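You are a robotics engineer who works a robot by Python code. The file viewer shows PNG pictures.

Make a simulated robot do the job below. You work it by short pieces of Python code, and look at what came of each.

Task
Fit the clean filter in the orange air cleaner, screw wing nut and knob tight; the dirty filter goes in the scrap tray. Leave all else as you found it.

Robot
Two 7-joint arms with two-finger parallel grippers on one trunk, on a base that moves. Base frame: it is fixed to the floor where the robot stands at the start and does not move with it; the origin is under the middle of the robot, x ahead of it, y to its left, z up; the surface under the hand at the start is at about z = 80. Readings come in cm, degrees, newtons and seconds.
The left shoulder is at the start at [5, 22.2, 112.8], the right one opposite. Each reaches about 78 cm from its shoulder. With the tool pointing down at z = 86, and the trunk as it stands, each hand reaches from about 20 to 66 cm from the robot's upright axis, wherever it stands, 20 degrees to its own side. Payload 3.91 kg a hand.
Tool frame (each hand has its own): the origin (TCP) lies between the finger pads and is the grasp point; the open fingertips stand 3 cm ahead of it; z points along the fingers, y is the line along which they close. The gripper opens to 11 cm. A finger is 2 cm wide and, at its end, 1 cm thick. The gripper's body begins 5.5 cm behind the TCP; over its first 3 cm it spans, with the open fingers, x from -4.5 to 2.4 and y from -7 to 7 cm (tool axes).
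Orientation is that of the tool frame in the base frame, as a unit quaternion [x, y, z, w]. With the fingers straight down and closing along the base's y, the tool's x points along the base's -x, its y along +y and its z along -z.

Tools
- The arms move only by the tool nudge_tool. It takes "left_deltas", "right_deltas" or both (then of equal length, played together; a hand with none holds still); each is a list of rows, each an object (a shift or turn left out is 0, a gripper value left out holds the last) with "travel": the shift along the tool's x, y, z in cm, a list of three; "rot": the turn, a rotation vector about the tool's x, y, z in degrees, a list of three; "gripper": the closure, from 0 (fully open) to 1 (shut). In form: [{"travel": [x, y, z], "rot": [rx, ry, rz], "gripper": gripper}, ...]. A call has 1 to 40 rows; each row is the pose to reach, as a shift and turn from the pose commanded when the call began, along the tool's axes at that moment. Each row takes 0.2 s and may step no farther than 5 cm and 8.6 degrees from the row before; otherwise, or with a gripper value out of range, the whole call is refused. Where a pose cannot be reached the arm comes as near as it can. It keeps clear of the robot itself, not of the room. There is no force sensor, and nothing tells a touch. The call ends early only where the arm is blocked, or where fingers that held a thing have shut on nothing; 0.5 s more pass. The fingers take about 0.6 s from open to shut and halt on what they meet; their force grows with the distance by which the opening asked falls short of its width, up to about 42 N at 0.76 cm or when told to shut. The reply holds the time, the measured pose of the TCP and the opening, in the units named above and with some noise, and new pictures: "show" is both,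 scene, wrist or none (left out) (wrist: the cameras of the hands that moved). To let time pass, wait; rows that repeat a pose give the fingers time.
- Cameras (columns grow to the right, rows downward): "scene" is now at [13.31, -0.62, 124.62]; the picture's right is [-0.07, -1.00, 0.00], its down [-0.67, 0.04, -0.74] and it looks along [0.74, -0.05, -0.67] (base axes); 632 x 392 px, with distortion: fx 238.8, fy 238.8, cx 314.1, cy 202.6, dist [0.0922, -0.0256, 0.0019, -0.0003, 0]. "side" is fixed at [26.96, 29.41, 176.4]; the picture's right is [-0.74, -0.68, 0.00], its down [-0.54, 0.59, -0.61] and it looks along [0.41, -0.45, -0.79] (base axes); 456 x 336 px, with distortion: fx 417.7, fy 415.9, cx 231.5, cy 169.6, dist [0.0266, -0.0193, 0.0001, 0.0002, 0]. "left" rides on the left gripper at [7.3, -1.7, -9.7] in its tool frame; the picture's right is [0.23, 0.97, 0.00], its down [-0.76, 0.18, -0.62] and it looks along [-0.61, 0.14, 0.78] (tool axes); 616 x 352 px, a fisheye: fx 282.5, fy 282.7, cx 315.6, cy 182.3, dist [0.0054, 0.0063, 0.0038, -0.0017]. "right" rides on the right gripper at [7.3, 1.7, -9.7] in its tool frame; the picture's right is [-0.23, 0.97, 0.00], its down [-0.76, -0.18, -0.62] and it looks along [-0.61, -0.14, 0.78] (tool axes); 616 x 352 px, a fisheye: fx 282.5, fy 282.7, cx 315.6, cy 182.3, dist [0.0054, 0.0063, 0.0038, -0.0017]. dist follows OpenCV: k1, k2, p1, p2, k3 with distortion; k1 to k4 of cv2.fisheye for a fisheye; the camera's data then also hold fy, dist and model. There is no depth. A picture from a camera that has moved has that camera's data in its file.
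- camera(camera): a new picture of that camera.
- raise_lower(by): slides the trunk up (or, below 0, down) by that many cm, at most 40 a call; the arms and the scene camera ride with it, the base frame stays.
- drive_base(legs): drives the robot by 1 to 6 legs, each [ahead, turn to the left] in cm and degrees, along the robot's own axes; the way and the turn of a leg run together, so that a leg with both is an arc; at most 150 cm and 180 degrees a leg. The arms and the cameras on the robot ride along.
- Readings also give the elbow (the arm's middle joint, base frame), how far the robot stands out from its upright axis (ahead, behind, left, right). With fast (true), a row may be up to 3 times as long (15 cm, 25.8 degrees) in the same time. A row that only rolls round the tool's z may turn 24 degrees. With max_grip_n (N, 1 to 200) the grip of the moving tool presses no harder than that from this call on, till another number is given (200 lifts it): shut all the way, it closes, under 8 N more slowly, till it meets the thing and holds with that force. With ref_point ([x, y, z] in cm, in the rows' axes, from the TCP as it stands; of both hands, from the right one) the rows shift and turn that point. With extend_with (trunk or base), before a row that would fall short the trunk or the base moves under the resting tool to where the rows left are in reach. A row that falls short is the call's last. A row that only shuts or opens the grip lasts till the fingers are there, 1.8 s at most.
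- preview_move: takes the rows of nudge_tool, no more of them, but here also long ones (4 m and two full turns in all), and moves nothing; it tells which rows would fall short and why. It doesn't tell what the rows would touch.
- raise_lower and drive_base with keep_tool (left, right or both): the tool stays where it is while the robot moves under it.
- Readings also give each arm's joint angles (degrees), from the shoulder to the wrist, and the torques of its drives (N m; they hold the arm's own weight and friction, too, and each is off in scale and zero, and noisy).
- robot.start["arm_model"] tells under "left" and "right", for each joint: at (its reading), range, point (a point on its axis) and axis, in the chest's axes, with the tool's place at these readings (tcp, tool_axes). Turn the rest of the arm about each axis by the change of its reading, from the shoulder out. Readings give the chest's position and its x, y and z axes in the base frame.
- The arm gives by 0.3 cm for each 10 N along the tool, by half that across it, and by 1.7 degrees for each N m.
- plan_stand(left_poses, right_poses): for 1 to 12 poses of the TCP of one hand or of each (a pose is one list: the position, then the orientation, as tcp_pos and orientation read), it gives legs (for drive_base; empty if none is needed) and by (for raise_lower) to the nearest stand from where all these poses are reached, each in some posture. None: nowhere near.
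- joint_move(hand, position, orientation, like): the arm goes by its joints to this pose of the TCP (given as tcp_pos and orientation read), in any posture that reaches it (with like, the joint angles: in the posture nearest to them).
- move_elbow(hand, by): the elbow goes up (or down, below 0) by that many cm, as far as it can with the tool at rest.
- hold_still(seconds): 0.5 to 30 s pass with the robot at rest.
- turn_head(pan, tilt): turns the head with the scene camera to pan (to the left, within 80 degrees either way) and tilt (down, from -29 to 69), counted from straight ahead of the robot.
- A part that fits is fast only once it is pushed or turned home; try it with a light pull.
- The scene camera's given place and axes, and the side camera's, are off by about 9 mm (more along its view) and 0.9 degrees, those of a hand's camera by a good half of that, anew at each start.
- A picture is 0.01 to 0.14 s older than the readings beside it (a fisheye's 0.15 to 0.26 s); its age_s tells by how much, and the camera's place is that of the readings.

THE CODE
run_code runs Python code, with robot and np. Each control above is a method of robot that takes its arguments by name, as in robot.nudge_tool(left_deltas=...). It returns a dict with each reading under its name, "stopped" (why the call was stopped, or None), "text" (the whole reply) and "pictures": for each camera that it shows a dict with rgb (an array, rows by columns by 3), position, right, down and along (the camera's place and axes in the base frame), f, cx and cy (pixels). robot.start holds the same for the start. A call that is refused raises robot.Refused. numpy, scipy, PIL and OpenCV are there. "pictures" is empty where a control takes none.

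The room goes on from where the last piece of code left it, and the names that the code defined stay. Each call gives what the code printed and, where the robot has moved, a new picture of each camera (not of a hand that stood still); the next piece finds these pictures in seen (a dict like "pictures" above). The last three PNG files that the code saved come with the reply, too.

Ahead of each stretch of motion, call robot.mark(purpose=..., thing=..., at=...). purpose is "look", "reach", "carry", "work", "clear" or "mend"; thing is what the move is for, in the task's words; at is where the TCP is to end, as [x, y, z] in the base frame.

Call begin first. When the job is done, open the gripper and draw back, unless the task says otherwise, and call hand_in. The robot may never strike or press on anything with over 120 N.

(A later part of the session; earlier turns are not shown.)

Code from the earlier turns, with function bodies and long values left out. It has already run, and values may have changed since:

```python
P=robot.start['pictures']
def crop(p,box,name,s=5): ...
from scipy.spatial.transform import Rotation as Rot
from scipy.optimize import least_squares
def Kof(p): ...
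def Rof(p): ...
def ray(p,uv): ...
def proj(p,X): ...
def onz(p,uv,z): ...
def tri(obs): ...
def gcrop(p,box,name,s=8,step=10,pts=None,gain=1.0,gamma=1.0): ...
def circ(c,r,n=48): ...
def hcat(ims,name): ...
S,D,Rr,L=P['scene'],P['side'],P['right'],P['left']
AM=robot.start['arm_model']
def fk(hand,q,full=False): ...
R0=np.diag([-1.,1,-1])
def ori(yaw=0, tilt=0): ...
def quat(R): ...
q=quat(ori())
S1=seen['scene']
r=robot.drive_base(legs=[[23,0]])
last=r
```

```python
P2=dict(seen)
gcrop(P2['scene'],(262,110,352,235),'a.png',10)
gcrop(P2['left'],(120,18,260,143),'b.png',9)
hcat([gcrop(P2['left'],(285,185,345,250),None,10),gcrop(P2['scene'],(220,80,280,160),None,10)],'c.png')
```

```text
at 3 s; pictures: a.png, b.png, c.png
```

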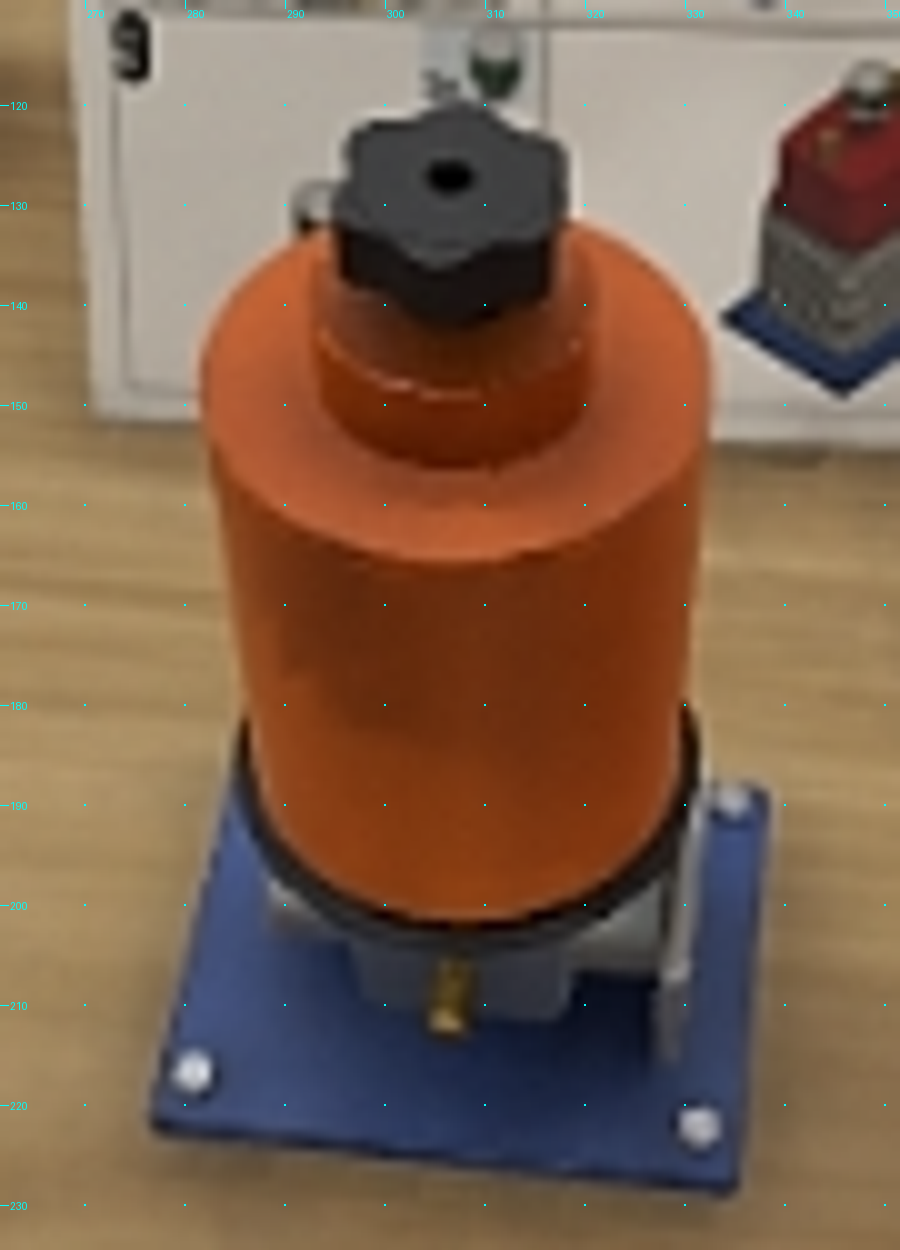

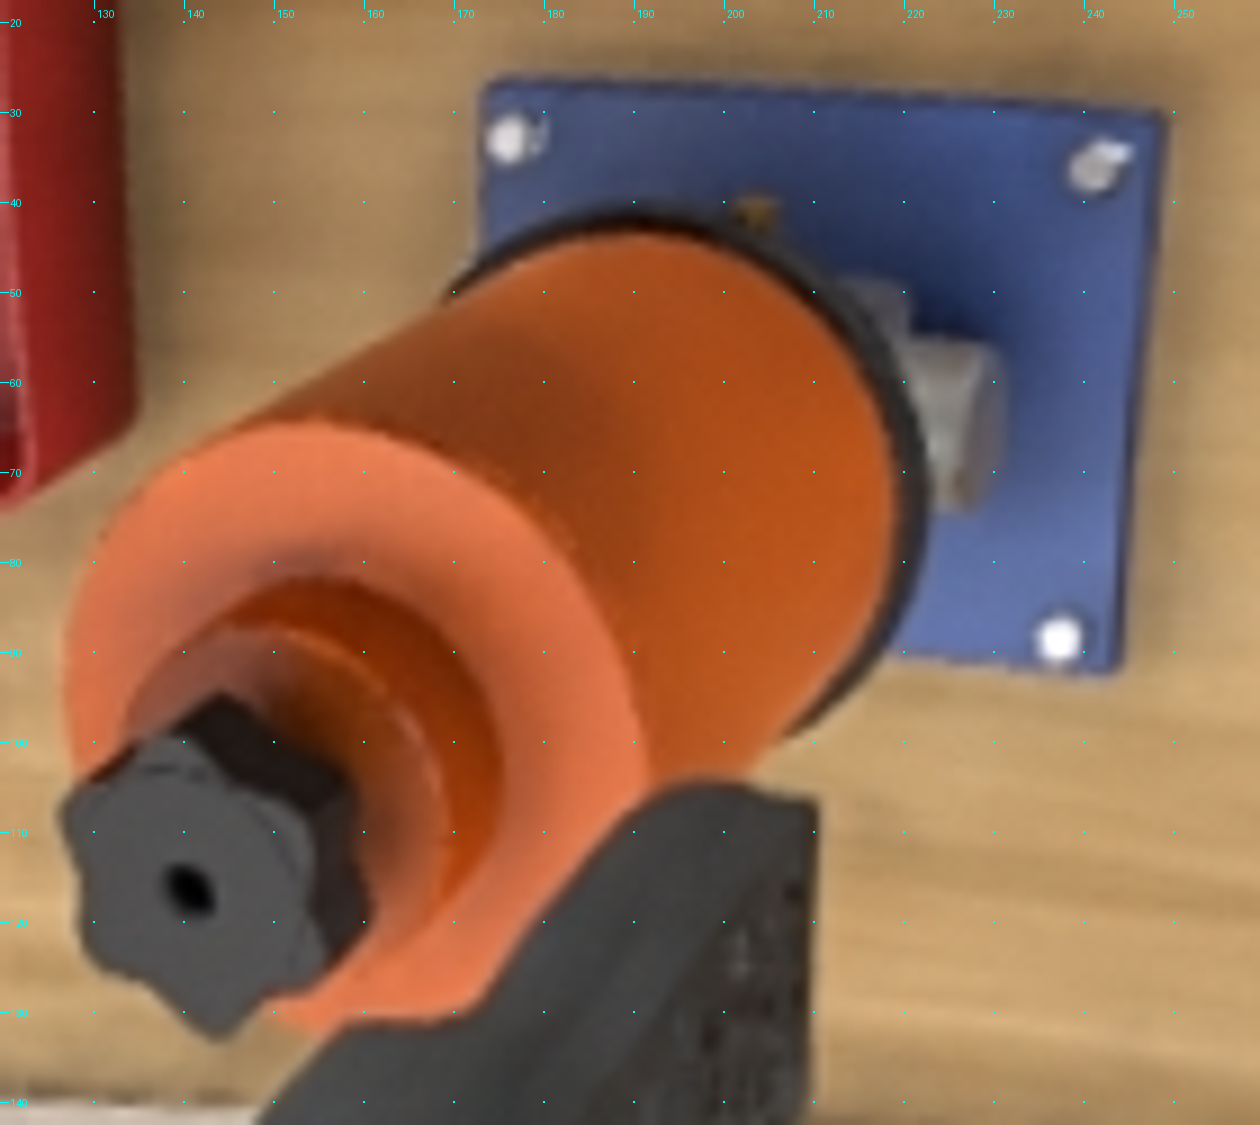

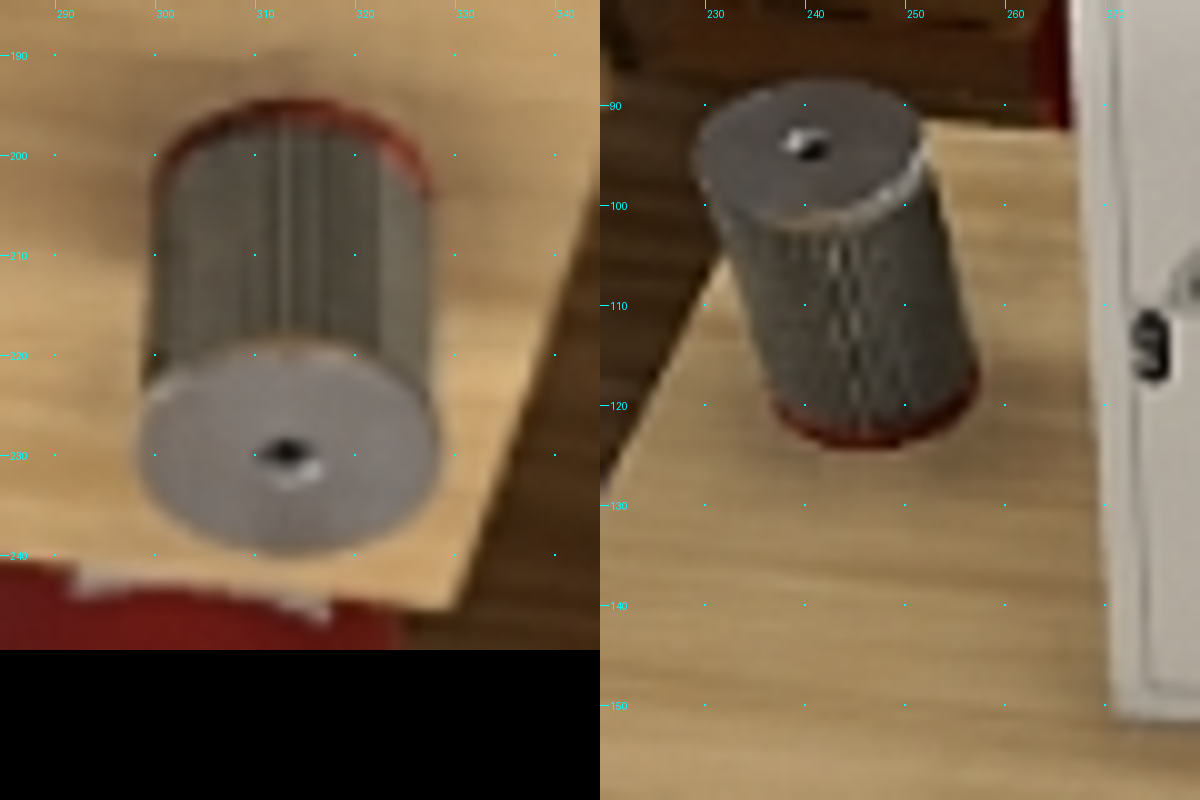

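```python
gcrop(S1,(250,38,360,155),'a.png',9)
gcrop(P2['right'],(280,30,580,130),'b.png',4,20)
gcrop(P2['left'],(20,0,290,170),'c.png',5,20)
```

```text
at 3 s; pictures: a.png, b.png, c.png
```

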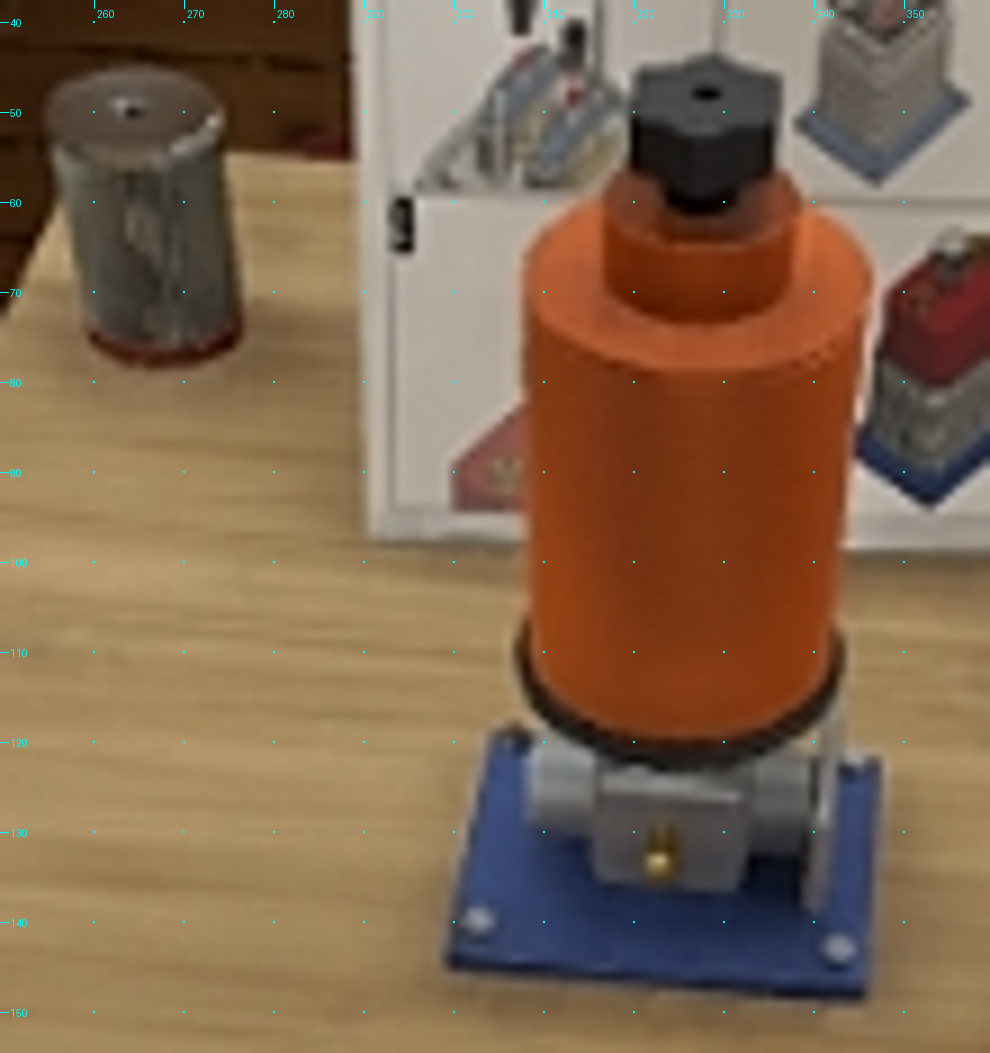

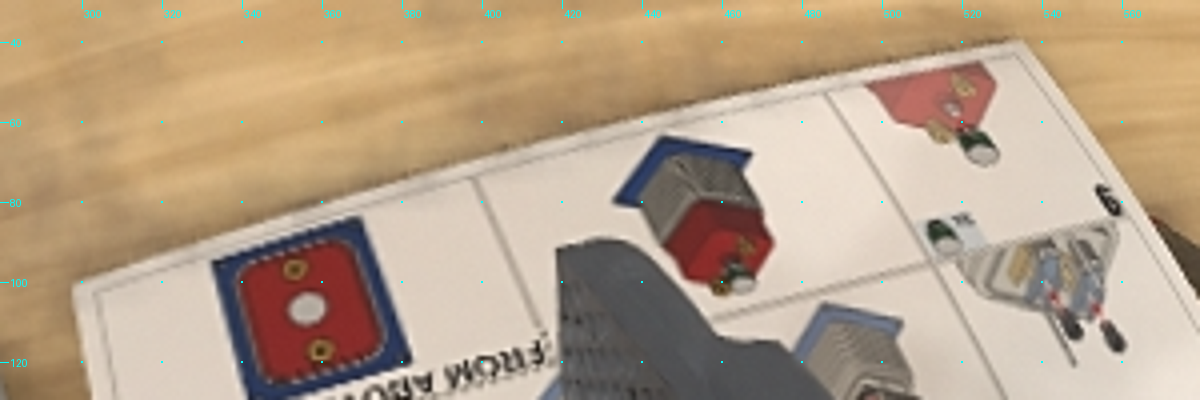

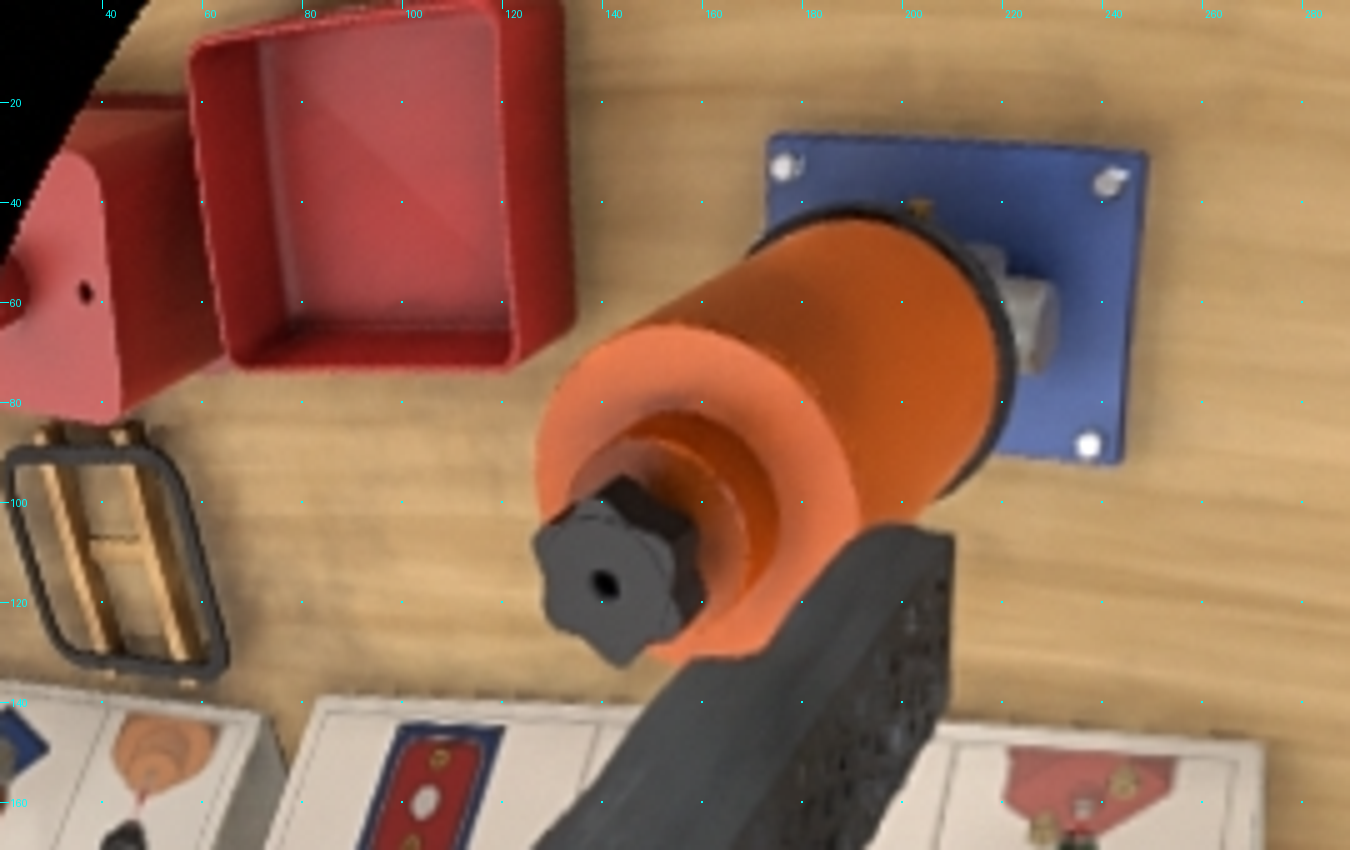

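```python
V={'S0':('scene',S),'S1':('scene',S1),'S2':('scene',P2['scene']),'D':('side',D),'R0':('right',Rr),'R2':('right',P2['right']),'L0':('left',L),'L2':('left',P2['left'])}
OBS={
'knob':{'S0':(261.8,137.6),'D':(175.9,239.8),'R0':(548.5,161.7),'S1':(328.1,47.9),'S2':(306.5,127.1),'L2':(140.6,116.4)},
'filt':{'S0':(204.2,140.6),'D':(30.4,263.7),'S1':(264.2,49.6),'S2':(240.2,94.0),'L2':(313.3,230.2)},
'bFL':{'S0':(252,216),'D':(181.6,305.2),'R0':(504.2,68),'L0':(230,164.9),'S1':(302.8,139.6),'S2':(280.8,216.6),'L2':(240.8,36.6)},
'bFR':{'S0':(292,212.3),'D':(211.2,272.2),'R0':(450.5,76.2),'S1':(342.8,142.9),'S2':(331.4,222),'L2':(176,33.2)},
'bBL':{'D':(156,283),'L2':(237.2,88.6),'S0':(253.7,194.7),'L0':(231,197.7)},
'bBR':{'S2':(334.7,189.3),'S0':(290,192.0)},
'boardBL':{'S0':(234.8,177.2),'D':(106,277),'L0':(261.2,233.5),'S1':(290.5,97.5),'S2':(270.7,151.3),'R2':(534.7,39.2),'L2':(272.5,148)},
'boardBR':{'S0':(362.5,162.5),'D':(211.8,163.5),'R0':(329,206.2),'R2':(297,100.5),'L2':(83.5,139)},
'dot':{'S0':(337.8,151.7),'D':(186.3,171.1),'R0':(374.7,217.3),'R2':(356.2,106.8),'L2':(104.8,160)},
'redhole':{'S0':(392.6,184.2),'D':(272.8,184.9),'R0':(286,140.6),'L0':(64.4,165.8),'L2':(36.8,58.2)},
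}
CAL={k:np.zeros(6) for k in ('scene','side','left','right')}
def fix(cam,p,cal=None):
    c=(cal or CAL)[cam];R=Rof(p)
    u,s,vt=np.linalg.svd(R);R=u@vt
    q=dict(p);q['position']=np.array(p['position'])+R.T@c[:3]
    Rn=Rot.from_rotvec(np.radians(c[3:])).as_matrix()@R
    q['right'],q['down'],q['along']=Rn
    return q
def BA(extra=None,verbose=True):
    cams=list(CAL);names=list(OBS)
    x0=np.concatenate([CAL[c] for c in cams]+[tri([(fix(*V[v]),uv) for v,uv in OBS[n].items()])[0] for n in names])
    def unpack(x): return {c:x[6*i:6*i+6] for i,c in enumerate(cams)},{n:x[24+3*i:27+3*i] for i,n in enumerate(names)}
    def res(x):
        cal,X=unpack(x);out=[]
        F={v:fix(V[v][0],V[v][1],cal) for v in V}
        for n in names:
            for v,uv in OBS[n].items(): out+=list((proj(F[v],X[n])[0]-uv)/0.4)
        for c in cams:
            s=0.55 if c in('scene','side') else 0.32
            out+=list(cal[c]/np.array([s,s,1.5*s,s,s,s]))
        out+=[(X[a][2]-X['bFL'][2])/0.05 for a in('bFR','bBL','bBR')]+[(X['boardBL'][2]-X['boardBR'][2])/0.1]
        if extra: out+=extra(cal,X)
        return np.array(out)
    s=least_squares(res,x0,loss='soft_l1',f_scale=2)
    cal,X=unpack(s.x);CAL.update(cal)
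    sd=np.sqrt(np.diag(np.linalg.inv(s.jac.T@s.jac)));sc,sX=unpack(sd)
    if verbose:
        for c in cams: print(c,cal[c].round(2),sc[c].round(2))
        for n in names: print(n,X[n].round(2),sX[n].round(2),{v:float(np.linalg.norm(proj(fix(*V[v]),X[n])[0]-uv).round(1)) for v,uv in OBS[n].items()})
    return X
X=BA()
print((X['bFR']+X['bBL'])/2,(X['bFL']+X['bBR'])/2)
```

```text
scene [-0.5   0.33 -0.72  0.01  0.05  0.1 ] [0.25 0.21 0.21 0.15 0.12 0.1 ]
side [-0.21 -0.05  0.83  0.62 -0.11  0.61] [0.37 0.36 0.33 0.19 0.2  0.15]
left [-0.05 -0.05  0.09  0.06  0.12  0.01] [0.22 0.21 0.24 0.16 0.14 0.11]
right [ 0.35  0.19  1.25  0.27 -0.43  0.43] [0.25 0.21 0.27 0.18 0.23 0.14]
knob [ 61.52   8.06 100.53] [0.19 0.22 0.29] {'S0': 0.2, 'D': 0.2, 'R0': 0.1, 'S1': 0.1, 'S2': 0.1, 'L2': 0.2}
filt [86.85 30.6  87.19] [0.26 0.24 0.37] {'S0': 0.2, 'D': 0.1, 'S1': 0.1, 'S2': 0.2, 'L2': 0.2}
bFL [57.02 12.92 81.43] [0.17 0.22 0.31] {'S0': 0.5, 'D': 0.1, 'R0': 0.4, 'L0': 0.4, 'S1': 0.1, 'S2': 0.2, 'L2': 0.1}
bFR [57.65  2.76 81.43] [0.17 0.22 0.31] {'S0': 0.4, 'D': 0.0, 'R0': 0.1, 'S1': 0.2, 'S2': 0.2, 'L2': 0.1}
bBL [65.17 13.43 81.44] [0.19 0.22 0.31] {'D': 0.1, 'L2': 0.2, 'S0': 0.4, 'L0': 0.4}
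bBR [65.89  3.25 81.43] [0.2  0.23 0.31] {'S2': 0.2, 'S0': 0.3}
boardBL [75.21 20.46 80.61] [0.19 0.23 0.33] {'S0': 0.2, 'D': 0.3, 'L0': 0.4, 'S1': 0.4, 'S2': 0.3, 'R2': 0.4, 'L2': 0.5}
boardBR [ 80.94 -21.03  80.61] [0.2  0.25 0.33] {'S0': 0.3, 'D': 0.2, 'R0': 0.2, 'R2': 0.3, 'L2': 0.3}
dot [ 82.09 -12.47  84.46] [0.2  0.24 0.33] {'S0': 0.2, 'D': 0.2, 'R0': 0.3, 'R2': 0.2, 'L2': 0.2}
redhole [ 61.21 -23.8   86.49] [0.19 0.25 0.3 ] {'S0': 0.1, 'D': 0.1, 'R0': 0.2, 'L0': 0.5, 'L2': 0.2}
[61.40994015  8.09623281 81.43170102] [61.45537125  8.08545473 81.43440932]
at 3 s; pictures: none, as the robot has not moved
```

```python
def tool(r,h): return np.array(r[h+'_tcp_pos']),Rot.from_quat(r[h+'_orientation']).as_matrix()
def tips(r,h):
    p,R=tool(r,h);w=r[h+'_grip_width']/2
    return np.array([p+R@np.array([sx,sy*w,z]) for sy in(-1,1) for sx in(-1,1) for z in (3,2,1,0)])
hcat([gcrop(fix('left',P['left']),(150,90,230,200),None,7,pts=tips(robot.start,'left'),gamma=.7),gcrop(fix('left',P2['left']),(400,130,480,240),None,7,pts=tips(last,'left'),gamma=.7)],'a.png')
hcat([gcrop(fix('right',P2['right']),(140,120,220,230),None,7,pts=tips(last,'right'),gamma=.7),gcrop(fix('right',P['right']),(405,75,485,185),None,7,pts=tips(robot.start,'right'),gamma=.7)],'b.png')
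AX=np.array([61.49,8.07])
def fitcirc(obs,r0,z0,ax=None):
    ax=AX if ax is None else ax
    def f(x): return [np.linalg.norm(onz(p,uv,x[1])[:2]-ax)-x[0] for p,uv in obs]
    s=least_squares(f,[r0,z0]);return s.x.round(2),np.round(s.fun,2)
s2=fix(*V['S2']);l2=fix(*V['L2']);s1=fix(*V['S1']);r0=fix(*V['R0'])
print('shoulder',fitcirc([(s2,(281.5,148)),(s2,(332.8,148)),(s2,(307,165.6)),(l2,(153,64.3)),(l2,(126.4,92)),(l2,(191.5,103))],4,96))
print('neck top',fitcirc([(s2,(292.6,140)),(s2,(321.2,140)),(s2,(307,149.2)),(l2,(147,86.7)),(l2,(169.3,112))],2,98))
print('cover bottom',fitcirc([(s2,(307,201.7)),(s2,(288,190)),(s2,(327.5,190)),(l2,(190,43.6)),(l2,(219,75))],4,86))
print('base rim',fitcirc([(s2,(307,205.3)),(s2,(284.5,186)),(s2,(331.8,186)),(l2,(190,40.3)),(l2,(223.3,75))],4,86))
for p,uvs in((s2,[(307.5,119.4),(317.7,124.1),(316.5,131.5),(305.3,135.5),(294.7,130.3),(296.8,122.4)]),(l2,[(139.3,99),(153,107.5),(155.5,124),(143.7,133),(129.2,124),(126,108)])):
    for uv in uvs:
        d=onz(p,uv,100.53)[:2]-X['knob'][:2];print(np.hypot(*d).round(2),np.degrees(np.arctan2(d[1],d[0])).round(0),end=' | ')
def zat(p,uv,rad,ax=None):
    ax=AX if ax is None else ax
    o,d=ray(p,uv);e=o[:2]-ax;a=d[:2]@d[:2];b=e@d[:2];c=e@e-rad**2
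    t=(-b-np.sqrt(max(b*b-a*c,0)))/a;return (o+t*d).round(2)
print('\nknob lobe bottom',zat(s2,(305.5,141.7),1.75),zat(l2,(144.3,94.6),1.75),zat(s1,(327,61.4),1.0))
```

```text
shoulder (array([ 3.99, 96.95]), array([-0.04,  0.01,  0.02, -0.  ,  0.02, -0.  ]))
neck top (array([ 2.14, 98.4 ]), array([-0.01,  0.02,  0.  , -0.  , -0.01]))
cover bottom (array([ 3.94, 87.45]), array([-0.01,  0.03, -0.12,  0.06,  0.05]))
base rim (array([ 4.46, 87.13]), array([ 0.03,  0.05, -0.01, -0.09,  0.02]))
1.7 7.0 | 1.72 -57.0 | 1.69 -113.0 | 1.76 -174.0 | 1.79 123.0 | 1.75 65.0 | 1.79 -180.0 | 1.84 127.0 | 1.72 70.0 | 1.82 5.0 | 1.83 -55.0 | 1.78 -112.0 | 
knob lobe bottom [59.75  7.88 99.44] [59.74  7.99 99.47] [60.49  8.04 98.63]
at 3 s; pictures: a.png, b.png
```

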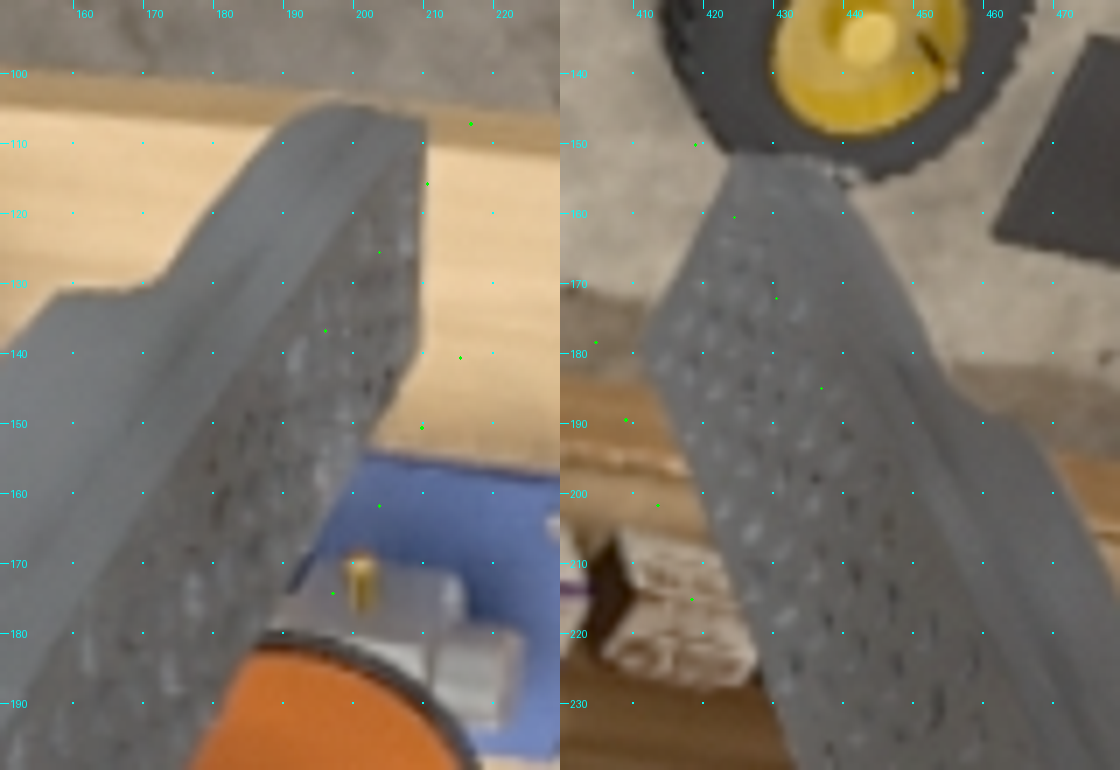

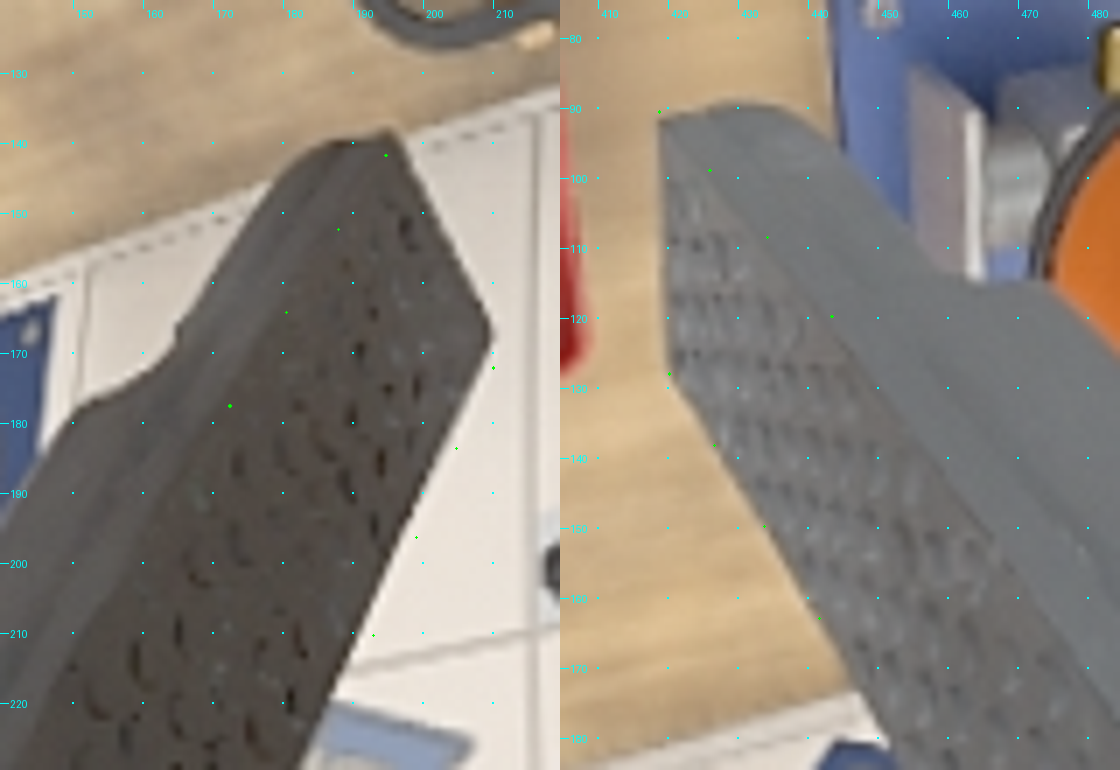

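```python
TIPS=[('left',robot.start,P['left'],{(1,-1):(210.3,106.6),(-1,-1):(209.3,140),(1,1):(424.3,151.3),(-1,1):(410.7,180.5)}),
      ('right',robot.start,P['right'],{(1,-1):(195.3,137.8),(-1,-1):(210.3,168),(1,1):(418.5,91.6),(-1,1):(420,128.5)})]
def extra(cal,X):
    out=[]
    for h,r,p,o in TIPS:
        t,R=tool(r,h);f=fix(h,p,cal);w=r[h+'_grip_width']/2
        for (sx,sy),uv in o.items(): out+=list((proj(f,t+R@np.array([sx,sy*w,3.]))[0]-uv)/0.7)
    out+=list(((X['bFR']+X['bBL']+X['bFL']+X['bBR'])[:2]/4-X['knob'][:2])/0.05)
    return out
X=BA(extra);print(np.round(extra(CAL,X),1))
for h in('left','right'):
    for rr,pp in((robot.start,P),(last,P2)):
        t,R=tool(rr,h);print(h,(R.T@(pp[h]['position']-t)).round(3),(Rof(pp[h])@R).round(4).tolist())
AX=X['knob'][:2].copy()
s2=fix(*V['S2']);l2=fix(*V['L2']);s1=fix(*V['S1']);r0=fix(*V['R0'])
print('shoulder',fitcirc([(s2,(281.5,148)),(s2,(332.8,148)),(s2,(307,165.6)),(l2,(153,64.3)),(l2,(126.4,92)),(l2,(191.5,103))],4,96))
print('neck top',fitcirc([(s2,(292.6,140)),(s2,(321.2,140)),(s2,(307,149.2)),(l2,(147,86.7)),(l2,(169.3,112))],2,98))
print('cover bottom',fitcirc([(s2,(307,201.7)),(s2,(288,190)),(l2,(190,43.6)),(l2,(219,75))],4,86))
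print('base rim',fitcirc([(s2,(307,205.3)),(s2,(284.5,186)),(s2,(331.8,186)),(l2,(190,40.3)),(l2,(223.3,75))],4,86))
print('knob lobe bottom',zat(s2,(305.5,141.7),1.75),zat(l2,(144.3,94.6),1.75))
def ik(hand,pos,R,q0,chest,w=1e-3):
    lo,hi=np.array(AM[hand]['range']).T;q0=np.clip(q0,lo+.01,hi-.01)
    def f(q):
        p,Rt=fk(hand,q);return np.concatenate([p+chest-pos,20*Rot.from_matrix(Rt@R.T).as_rotvec(),w*(q-q0)])
    s=least_squares(f,q0,bounds=(lo,hi));return s.x,np.linalg.norm(s.fun[:6])
for dz in(0,8):
  ch=np.array([23.24,0,112.7+dz])
  for h in('left','right'):
    for z in(96,102.5,108,114):
        q,e=ik(h,np.array([*AX,z]),ori(0),np.array(last[h+'_joint angles']),ch);print(dz,h,z,q.round(0),round(e,2),(fk(h,q,True)[2][3]+ch).round(0))
```

```text
scene [-0.59  0.33 -0.42  0.2  -0.08  0.19] [0.12 0.12 0.11 0.12 0.1  0.09]
side [-0.66  0.31  1.13  0.5  -0.28  0.73] [0.34 0.33 0.22 0.18 0.19 0.14]
left [ 0.07 -0.17  0.78 -0.06  0.36  0.14] [0.04 0.04 0.05 0.12 0.11 0.08]
right [ 0.51  0.09  1.44  0.34 -0.15  0.57] [0.05 0.04 0.05 0.14 0.15 0.08]
knob [ 61.71   8.14 100.08] [0.06 0.06 0.09] {'S0': 0.4, 'D': 0.2, 'R0': 0.3, 'S1': 0.2, 'S2': 0.2, 'L2': 0.6}
filt [86.99 30.61 86.63] [0.21 0.11 0.21] {'S0': 0.1, 'D': 0.2, 'S1': 0.1, 'S2': 0.4, 'L2': 0.5}
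bFL [57.23 12.93 80.89] [0.07 0.07 0.13] {'S0': 0.4, 'D': 0.2, 'R0': 0.4, 'L0': 0.6, 'S1': 0.1, 'S2': 0.3, 'L2': 0.2}
bFR [57.87  2.75 80.89] [0.07 0.07 0.12] {'S0': 0.3, 'D': 0.1, 'R0': 0.2, 'S1': 0.2, 'S2': 0.0, 'L2': 0.2}
bBL [65.39 13.42 80.88] [0.08 0.08 0.13] {'D': 0.1, 'L2': 0.1, 'S0': 0.5, 'L0': 0.6}
bBR [66.16  3.26 80.88] [0.12 0.1  0.14] {'S2': 0.3, 'S0': 0.1}
boardBL [75.35 20.44 80.11] [0.09 0.08 0.15] {'S0': 0.2, 'D': 0.4, 'L0': 0.2, 'S1': 0.5, 'S2': 0.3, 'R2': 0.4, 'L2': 0.4}
boardBR [ 81.19 -21.17  80.13] [0.12 0.11 0.16] {'S0': 0.3, 'D': 0.2, 'R0': 0.3, 'R2': 0.6, 'L2': 0.4}
dot [ 82.32 -12.53  83.99] [0.11 0.08 0.17] {'S0': 0.2, 'D': 0.2, 'R0': 0.7, 'R2': 0.4, 'L2': 0.4}
redhole [ 61.47 -23.94  85.99] [0.1  0.1  0.16] {'S0': 0.0, 'D': 0.0, 'R0': 0.0, 'L0': 0.3, 'L2': 0.2}
[ 0.9  0.1  0.8  2.3 -0.2 -0.6 -2.  -0.7 -1.  -0.5  0.1  0.8  0.3 -1.
  0.3  0.6 -0.9 -1. ]
left [ 7.367 -1.811 -9.79 ] [[0.2259, 0.9741, 0.0], [-0.7608, 0.1764, -0.6246], [-0.6085, 0.1411, 0.781]]
left [ 7.3   -1.686 -9.64 ] [[0.2299, 0.9732, -0.0003], [-0.7616, 0.1797, -0.6226], [-0.6059, 0.1434, 0.7826]]
right [ 7.13  1.65 -9.76] [[-0.2282, 0.9736, -0.0007], [-0.7605, -0.1788, -0.6243], [-0.6079, -0.1419, 0.7812]]
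right [ 7.329  1.865 -9.744] [[-0.2255, 0.9743, -0.0023], [-0.7627, -0.178, -0.6217], [-0.6062, -0.1385, 0.7832]]
shoulder (array([ 3.99, 96.46]), array([-0.02,  0.03,  0.  , -0.03,  0.  ,  0.01]))
neck top (array([ 2.16, 97.94]), array([-0.01,  0.02, -0.  , -0.02,  0.02]))
cover bottom (array([ 3.97, 86.94]), array([ 0.01,  0.01,  0.01, -0.03]))
base rim (array([ 4.46, 86.59]), array([ 0.06,  0.05,  0.04, -0.11, -0.04]))
knob lobe bottom [59.97  7.96 98.99] [59.96  8.12 99.  ]
0 left 96 [-66. 147.  68. 115. 105. -71.  76.] 1.7 [ 52.  37. 123.]
0 left 102.5 [-66. 147.  80. 111. 110. -84.  75.] 0.98 [ 52.  37. 123.]
0 left 108 [-66. 147.  89. 107. 113. -93.  75.] 1.13 [ 52.  37. 123.]
0 left 114 [-58. 147.  90. 102. 120. -97.  72.] 1.9 [ 50.  37. 126.]
0 right 96 [ 88.   0. -83.  87. -93.  97. -93.] 0.0 [ 58. -20. 112.]
0 right 102.5 [ 95.  -1. -79.  85. -86. 101. -94.] 0.0 [ 58. -20. 116.]
0 right 108 [102.  -2. -76.  80. -80. 105. -95.] 0.0 [ 57. -19. 119.]
0 right 114 [109.  -4. -73.  73. -76. 110. -98.] 0.0 [ 56. -18. 123.]
8 left 96 [-66. 147.  53. 118.  98. -54.  77.] 3.96 [ 52.  37. 130.]
8 left 102.5 [-66. 147.  65. 116. 104. -68.  76.] 2.01 [ 52.  37. 130.]
8 left 108 [-66. 147.  75. 113. 108. -79.  76.] 1.14 [ 52.  37. 131.]
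8 left 114 [-66. 147.  86. 109. 112. -90.  75.] 0.99 [ 52.  37. 131.]
8 right 96 [  79.    0.  -88.   86. -102.   91.  -95.] 0.0 [ 57. -20. 115.]
8 right 102.5 [ 86.   0. -84.  87. -94.  96. -94.] 0.0 [ 58. -20. 119.]
8 right 108 [ 92.  -0. -81.  86. -88.  99. -94.] 0.0 [ 58. -20. 122.]
8 right 114 [ 99.  -1. -77.  82. -82. 103. -95.] 0.0 [ 57. -20. 126.]
at 3 s; pictures: none, as the robot has not moved
```

```python
from scipy.spatial.transform import Slerp
AX=np.array([61.69,8.12])
Rb=Rot.from_euler('z',0.34,degrees=True).as_matrix()
CH=np.array([23.24,0.0,112.74])
CMD={h:[CH+Rb@np.array(AM[h]['tcp']),ori(0.34)] for h in('left','right')}
ST={h:np.array([*CMD[h][0],0.34,0.]) for h in CMD}   # x,y,z,yaw,tilt as commanded
WD={'left':11.,'right':11.}
def mkrows(h,states,widths=None):
    p0=ST[h][:3];Rs=ori(*ST[h][3:]);rows=[]
    for i,s in enumerate(states):
        row={'travel':(Rs.T@(np.array(s[:3])-p0)).round(4).tolist(),'rot':np.degrees(Rot.from_matrix(Rs.T@ori(s[3],s[4])).as_rotvec()).round(4).tolist()}
        if widths is not None and widths[i] is not None: row['gripper']=float(np.clip(1-widths[i]/11.,0,1))
        rows.append(row)
    return rows
def path(h,wps,step=3.0,rstep=8.0,blend=3.0,ease=True):
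    # way points (x,y,z,yaw,tilt) with rounded corners and a soft start and end
    pts=[ST[h].copy()]+[np.array(w,float) for w in wps];dense=[pts[0]]
    for i in range(1,len(pts)-1):
        a,b,c=pts[i-1],pts[i],pts[i+1]
        fa=min(.5,blend/max(np.linalg.norm((b-a)[:3]),1e-6));fc=min(.5,blend/max(np.linalg.norm((c-b)[:3]),1e-6))
        A=b+(a-b)*fa;C=b+(c-b)*fc
        dense+=[(1-t)**2*A+2*t*(1-t)*b+t*t*C for t in np.linspace(0,1,12)]
    dense=np.array(dense+[pts[-1]]);d=np.diff(dense,axis=0)
    c=np.concatenate([[0],np.cumsum(np.maximum(np.linalg.norm(d[:,:3],axis=1)/step,np.linalg.norm(d[:,3:],axis=1)/rstep)+1e-9)])
    T=c[-1]
    if ease and T>1.5:
        w=np.array([.5]+[1.]*int(np.ceil(T-1))+[.5])
    else: w=np.ones(max(1,int(np.ceil(T-1e-6))))
    u=np.cumsum(w)/w.sum()*T
    return np.stack([np.interp(u,c,dense[:,k]) for k in range(5)],1)
def yawof(R): return np.degrees(np.arctan2(-R[0,1],R[1,1]))
def rep(r,h):
    p,R=tool(r,h);e=np.degrees(Rot.from_matrix(R@ori(*ST[h][3:]).T).as_rotvec())
    print(f"t={r['time_s']} {h} cmd",ST[h].round(2),'err',(p-ST[h][:3]).round(2),e.round(1),'w',r[h+'_grip_width'],'q',r[h+'_joint angles'],'tq',r[h+'_joint torques'],'chest z',r['chest position'][2],'STOP '+str(r['stopped']) if r['stopped'] else '')
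LOG=[]
def run(h,states,widths=None,show=None,quiet=False,**kw):
    global last
    if show: kw['show']=show
    r=robot.nudge_tool(**{h+'_deltas':mkrows(h,states,widths)},**kw);last=r
    ST[h]=np.array(states[-1],float)
    if widths is not None:
        ws=[w for w in widths if w is not None]
        if ws: WD[h]=ws[-1]
    LOG.append((h,ST[h].copy(),r))
    if not quiet or r['stopped']: rep(r,h)
    if r['stopped']: print(r['text']); raise RuntimeError('stopped')
    return r
def go(h,wps,w=None,wspan=(0,1),step=3.0,rstep=8.0,blend=3.0,**kw):
    s=path(h,wps,step,rstep,blend);ws=None
    if w is not None:
        ws=list(np.interp(np.arange(1,len(s)+1)/len(s),wspan,[WD[h],w]))
    return run(h,s,ws,**kw)
def grip(h,w,**kw): return run(h,[ST[h]],[w],**kw)
def prev(h,wps,step=6,rstep=25,blend=3):
    s=path(h,wps,step,rstep,blend,ease=False);print(len(s),robot.preview_move(**{h+'_deltas':mkrows(h,s)})['text'])
print(ST)
prev('left',[[56,32,112,0,0],[*AX,108,0,0],[*AX,97,0,0],[*AX,112,0,0],[61,-13,108,0,0],[61,-13,87,0,0]])
prev('left',[[80,30.6,100,0,20],[87,30.6,86,0,20]])
prev('right',[[*AX,106,-235,0],[*AX,101.5,-235,0],[*AX,101.5,65,0]])
rng=np.random.default_rng(0);lo,hi=np.array(AM['left']['range']).T
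for i in range(14):
    q,e=ik('left',np.array([*AX,100]),ori(0),rng.uniform(lo,hi),CH)
    if e<.05: print(q.round(0),(fk('left',q,True)[2][3]+CH).round(0))
```

```text
{'left': array([ 56.00044447,  23.61481903, 112.5       ,   0.34      ,
         0.        ]), 'right': array([ 71.60020776, -16.74332123, 112.54      ,   0.34      ,
         0.        ])}
16 left hand would fall short: row 5, 6, 7, 8, 9, 10, 11, 12, 13, 14, 15, 16 (row 5: joint 2 at its end (1 is at the shoulder); short by 0.4 cm and 0.0 degrees; another posture of the arm reaches the last pose; with extend_with the robot looks for a place from which the rows are in reach)
8 left hand would fall short: row 7, 8 (row 7: joint 1, 2 at its end (1 is at the shoulder); short by 1.1 cm and 0.0 degrees; another posture of the arm reaches the last pose; with extend_with the robot looks for a place from which the rows are in reach)
22 right hand would fall short: row 8, 9, 10, 11, 12, 13 (row 8: joint 6, 7 at its end (1 is at the shoulder); short by 0.7 cm and 89.0 degrees; another posture of the arm reaches the last pose; with extend_with the robot looks for a place from which the rows are in reach)
[  90.   30.  -78.  110.  -86.  102. -100.] [ 55.  36. 113.]
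[ 118.   29. -110.  110.  -69.   77. -105.] [ 52.  35. 125.]
[  76.   26.  -62.  110.   85. -115.   80.] [ 55.  34. 107.]
[  76.   26.  -62.  110.   85. -115.   80.] [ 55.  34. 107.]
[  76.   26.  -62.  110.   85. -115.   80.] [ 55.  34. 107.]
at 3 s; pictures: scene, side
```

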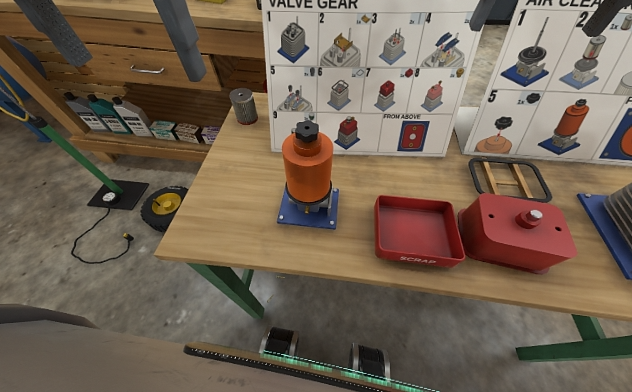

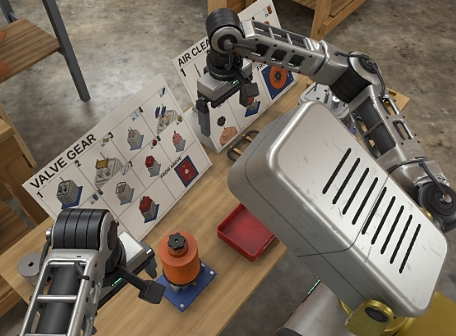

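```python
def mkrows(h,states,widths=None):
    p0=ST[h][:3];Rs=ori(*ST[h][3:]);rows=[];pv=np.zeros(3)
    for i,s in enumerate(states):
        v=np.degrees(Rot.from_matrix(Rs.T@ori(s[3],s[4])).as_rotvec());n=np.linalg.norm(v)
        if n>1e-6: v=min([v*(1+k*360/n) for k in(-1,0,1)],key=lambda u:np.linalg.norm(u-pv))
        pv=v
        row={'travel':(Rs.T@(np.array(s[:3])-p0)).round(4).tolist(),'rot':v.round(4).tolist()}
        if widths is not None and widths[i] is not None: row['gripper']=float(np.clip(1-widths[i]/11.,0,1))
        rows.append(row)
    return rows
prev('right',[[*AX,106,-235,0],[*AX,101.5,-235,0],[*AX,101.5,65,0]])
q=np.array([100,30,-90,110,-80,90,-100.])
for s in ([58,33,108,0,0],[58,33,108,-50,0],[*AX,97,-50,0],[*AX,112,-50,0],[57,25,90,-50,0],[*AX,92,-50,20],[*AX,108,-50,20],[61,-13,106,-50,20],[61,-13,86,-50,20],[61,-13,86,-50,0],[87,30.6,85.5,0,18],[84,30.6,100,0,18]):
    q,e=ik('left',np.array(s[:3]),ori(*s[3:]),q,CH);print(s,q.round(0),round(e,2),(fk('left',q,True)[2][3]+CH).round(0))
```

```text
22 every row is in reach
[58, 33, 108, 0, 0] [ 109.   74.  -82.  115.  -74.  111. -136.] 0.0 [ 38.  50. 116.]
[58, 33, 108, -50, 0] [  95.   71.  -65.  119.  -75.  115. -172.] 3.24 [ 39.  50. 114.]
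[np.float64(61.69), np.float64(8.12), 97, -50, 0] [  85.   30.  -77.  111.  -91.  101. -150.] 0.0 [ 55.  36. 111.]
[np.float64(61.69), np.float64(8.12), 112, -50, 0] [ 101.   26.  -68.  100.  -74.  114. -150.] 0.0 [ 55.  33. 119.]
[57, 25, 90, -50, 0] [  76.   68.  -83.  128.  -98.   89. -170.] 0.0 [ 41.  49. 110.]
[np.float64(61.69), np.float64(8.12), 92, -50, 20] [  75.   43.  -80.  125. -109.   79. -149.] 0.0 [ 51.  41. 107.]
[np.float64(61.69), np.float64(8.12), 108, -50, 20] [  93.   39.  -66.  119.  -85.   94. -149.] 0.0 [ 53.  39. 115.]
[61, -13, 106, -50, 20] [  97.   -1.  -76.   93.  -96.   89. -136.] 0.0 [ 58.  20. 117.]
[61, -13, 86, -50, 20] [  78.    1.  -95.   95. -117.   72. -132.] 0.0 [ 57.  21. 106.]
[61, -13, 86, -50, 0] [  78.   -9.  -92.   76. -101.   87. -145.] 0.0 [ 57.  15. 107.]
[87, 30.6, 85.5, 0, 18] [  78.   34.  -85.   52. -103.   65. -161.] 0.0 [ 53.  37. 108.]
[84, 30.6, 100, 0, 18] [  92.   42.  -82.   68. -100.   83. -155.] 0.0 [ 52.  41. 114.]
at 3 s; pictures: scene, side
```

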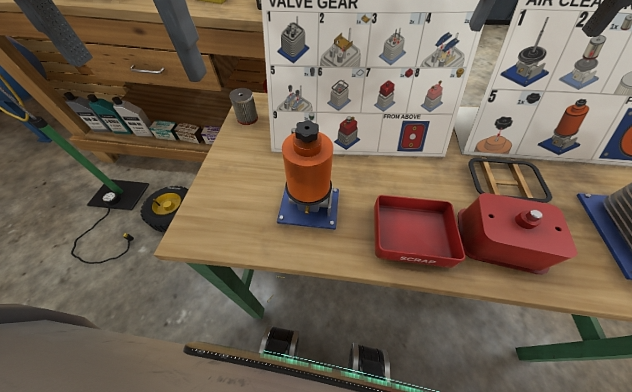

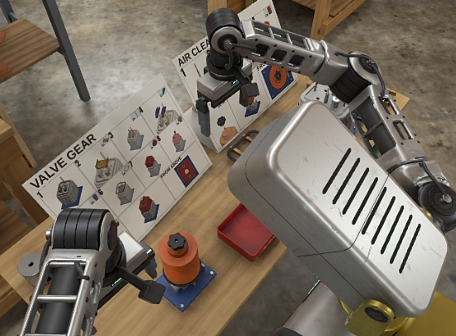

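```python
q,e=ik('left',np.array([58,32,108.]),ori(0),np.array([125,65,-100,112,112,-92,42.]),CH);print(q.round(0),e)
robot.mark(purpose='reach',thing='orange cover (left hand ready beside it, clear of the knob)',at=[58,32,108])
r=robot.joint_move(hand='left',position=[58,32,108],orientation=quat(ori(0)),like=q.tolist());last=r
ST['left']=np.array([58,32,108,0,0.]);print(r['text'])
```

```text
[ 127.   73. -103.  116.  110. -105.   45.] 3.822413082487756e-05
time_s: 8.1
left_tcp_pos: [58.05, 32.21, 107.97]
left_orientation: [-0.002, 1.0, 0.0, 0.001]
left_grip_width: 11.0
left_joint angles: [121.5, 72.4, -97.0, 115.6, 108.9, -106.4, 45.2]
left_joint torques: [9.91, -5.99, 6.76, -1.04, -0.22, -0.17, -0.19]
left_elbow: [37.49, 50.12, 117.93]
right_tcp_pos: [71.63, -16.81, 112.6]
right_orientation: [-0.003, 1.0, -0.001, 0.0]
right_grip_width: 10.99
right_joint angles: [103.6, 31.7, -74.1, 79.8, -81.9, 114.4, -128.5]
right_joint torques: [14.25, -0.75, 6.47, -0.44, -0.18, 0.03, 0.12]
right_elbow: [53.99, -35.8, 119.52]
trunk travel left (down, up): [-37.0, 11.3]
robot x, y, heading: [23.12, -0.17, 0.6]
stands out: [53.0, 29.3, 56.4, 43.3]
chest position: [23.28, 0.07, 112.74]
chest axes: [[1.0, 0.0062, 0.0], [-0.0062, 1.0, 0.0], [0.0, 0.0, 1.0]]
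head pan, tilt: [10.1, 55.9]
at 8 s; pictures: scene, left, side
```

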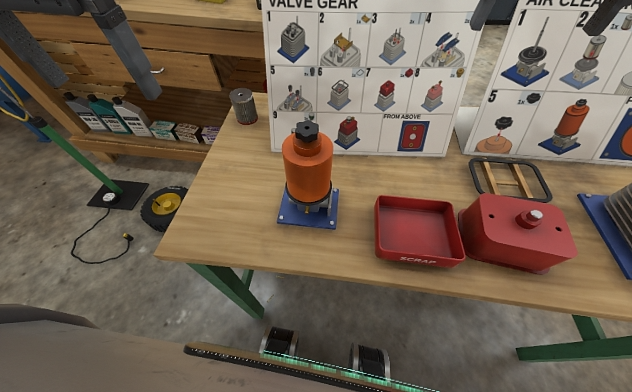

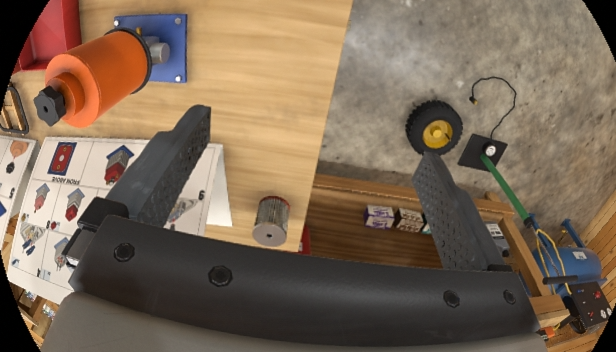

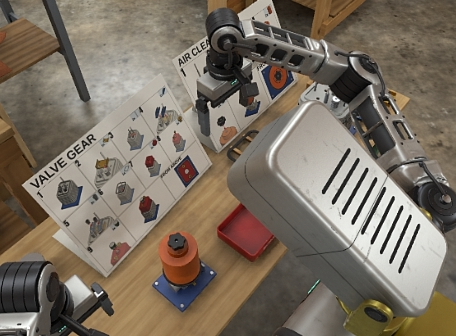

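```python
P3=dict(seen)
robot.mark(purpose='reach',thing='knob',at=[*AX,101.5])
r=go('right',[[*AX,108,-215,0],[*AX,104.5,-235,0]],w=5.5,rstep=8.4,show='both')
print(r['pictures'].keys())
def shots(cams=('scene','left','right','side')):
    return {c:robot.camera(camera=c)['pictures'][c] for c in cams}
P4=shots();r4=r
def around(p,X,hw=50,hh=50,s=6,pts=None,**kw):
    u,v=proj(p,X)[0].round().astype(int);return gcrop(p,(u-hw,v-hh,u+hw,v+hh),None,s,pts=pts,**kw)
pts=np.vstack([circ([*AX,100.08],1.77,24),[[*AX,100.08]],circ([*AX,96.46],3.99),tips(r,'right')])
hcat([around(fix('right',P4['right']),[*AX,100],70,70,6,pts),around(fix('scene',P4['scene']),[*AX,100],35,50,8,pts)],'a.png')
```

```text
t=14.7 right cmd [  61.69    8.12  104.5  -235.      0.  ] err [ 0.02  0.06 -0.13] [-0.1 -0.2  0.1] w 5.41 q [131.2, -5.3, -117.4, 83.8, -42.8, 71.0, 125.4] tq [12.22, 4.15, 4.59, -3.65, -0.33, 0.14, 0.12] chest z 112.79 
dict_keys(['scene', 'right'])
at 15 s; pictures: scene, right, side, a.png
```

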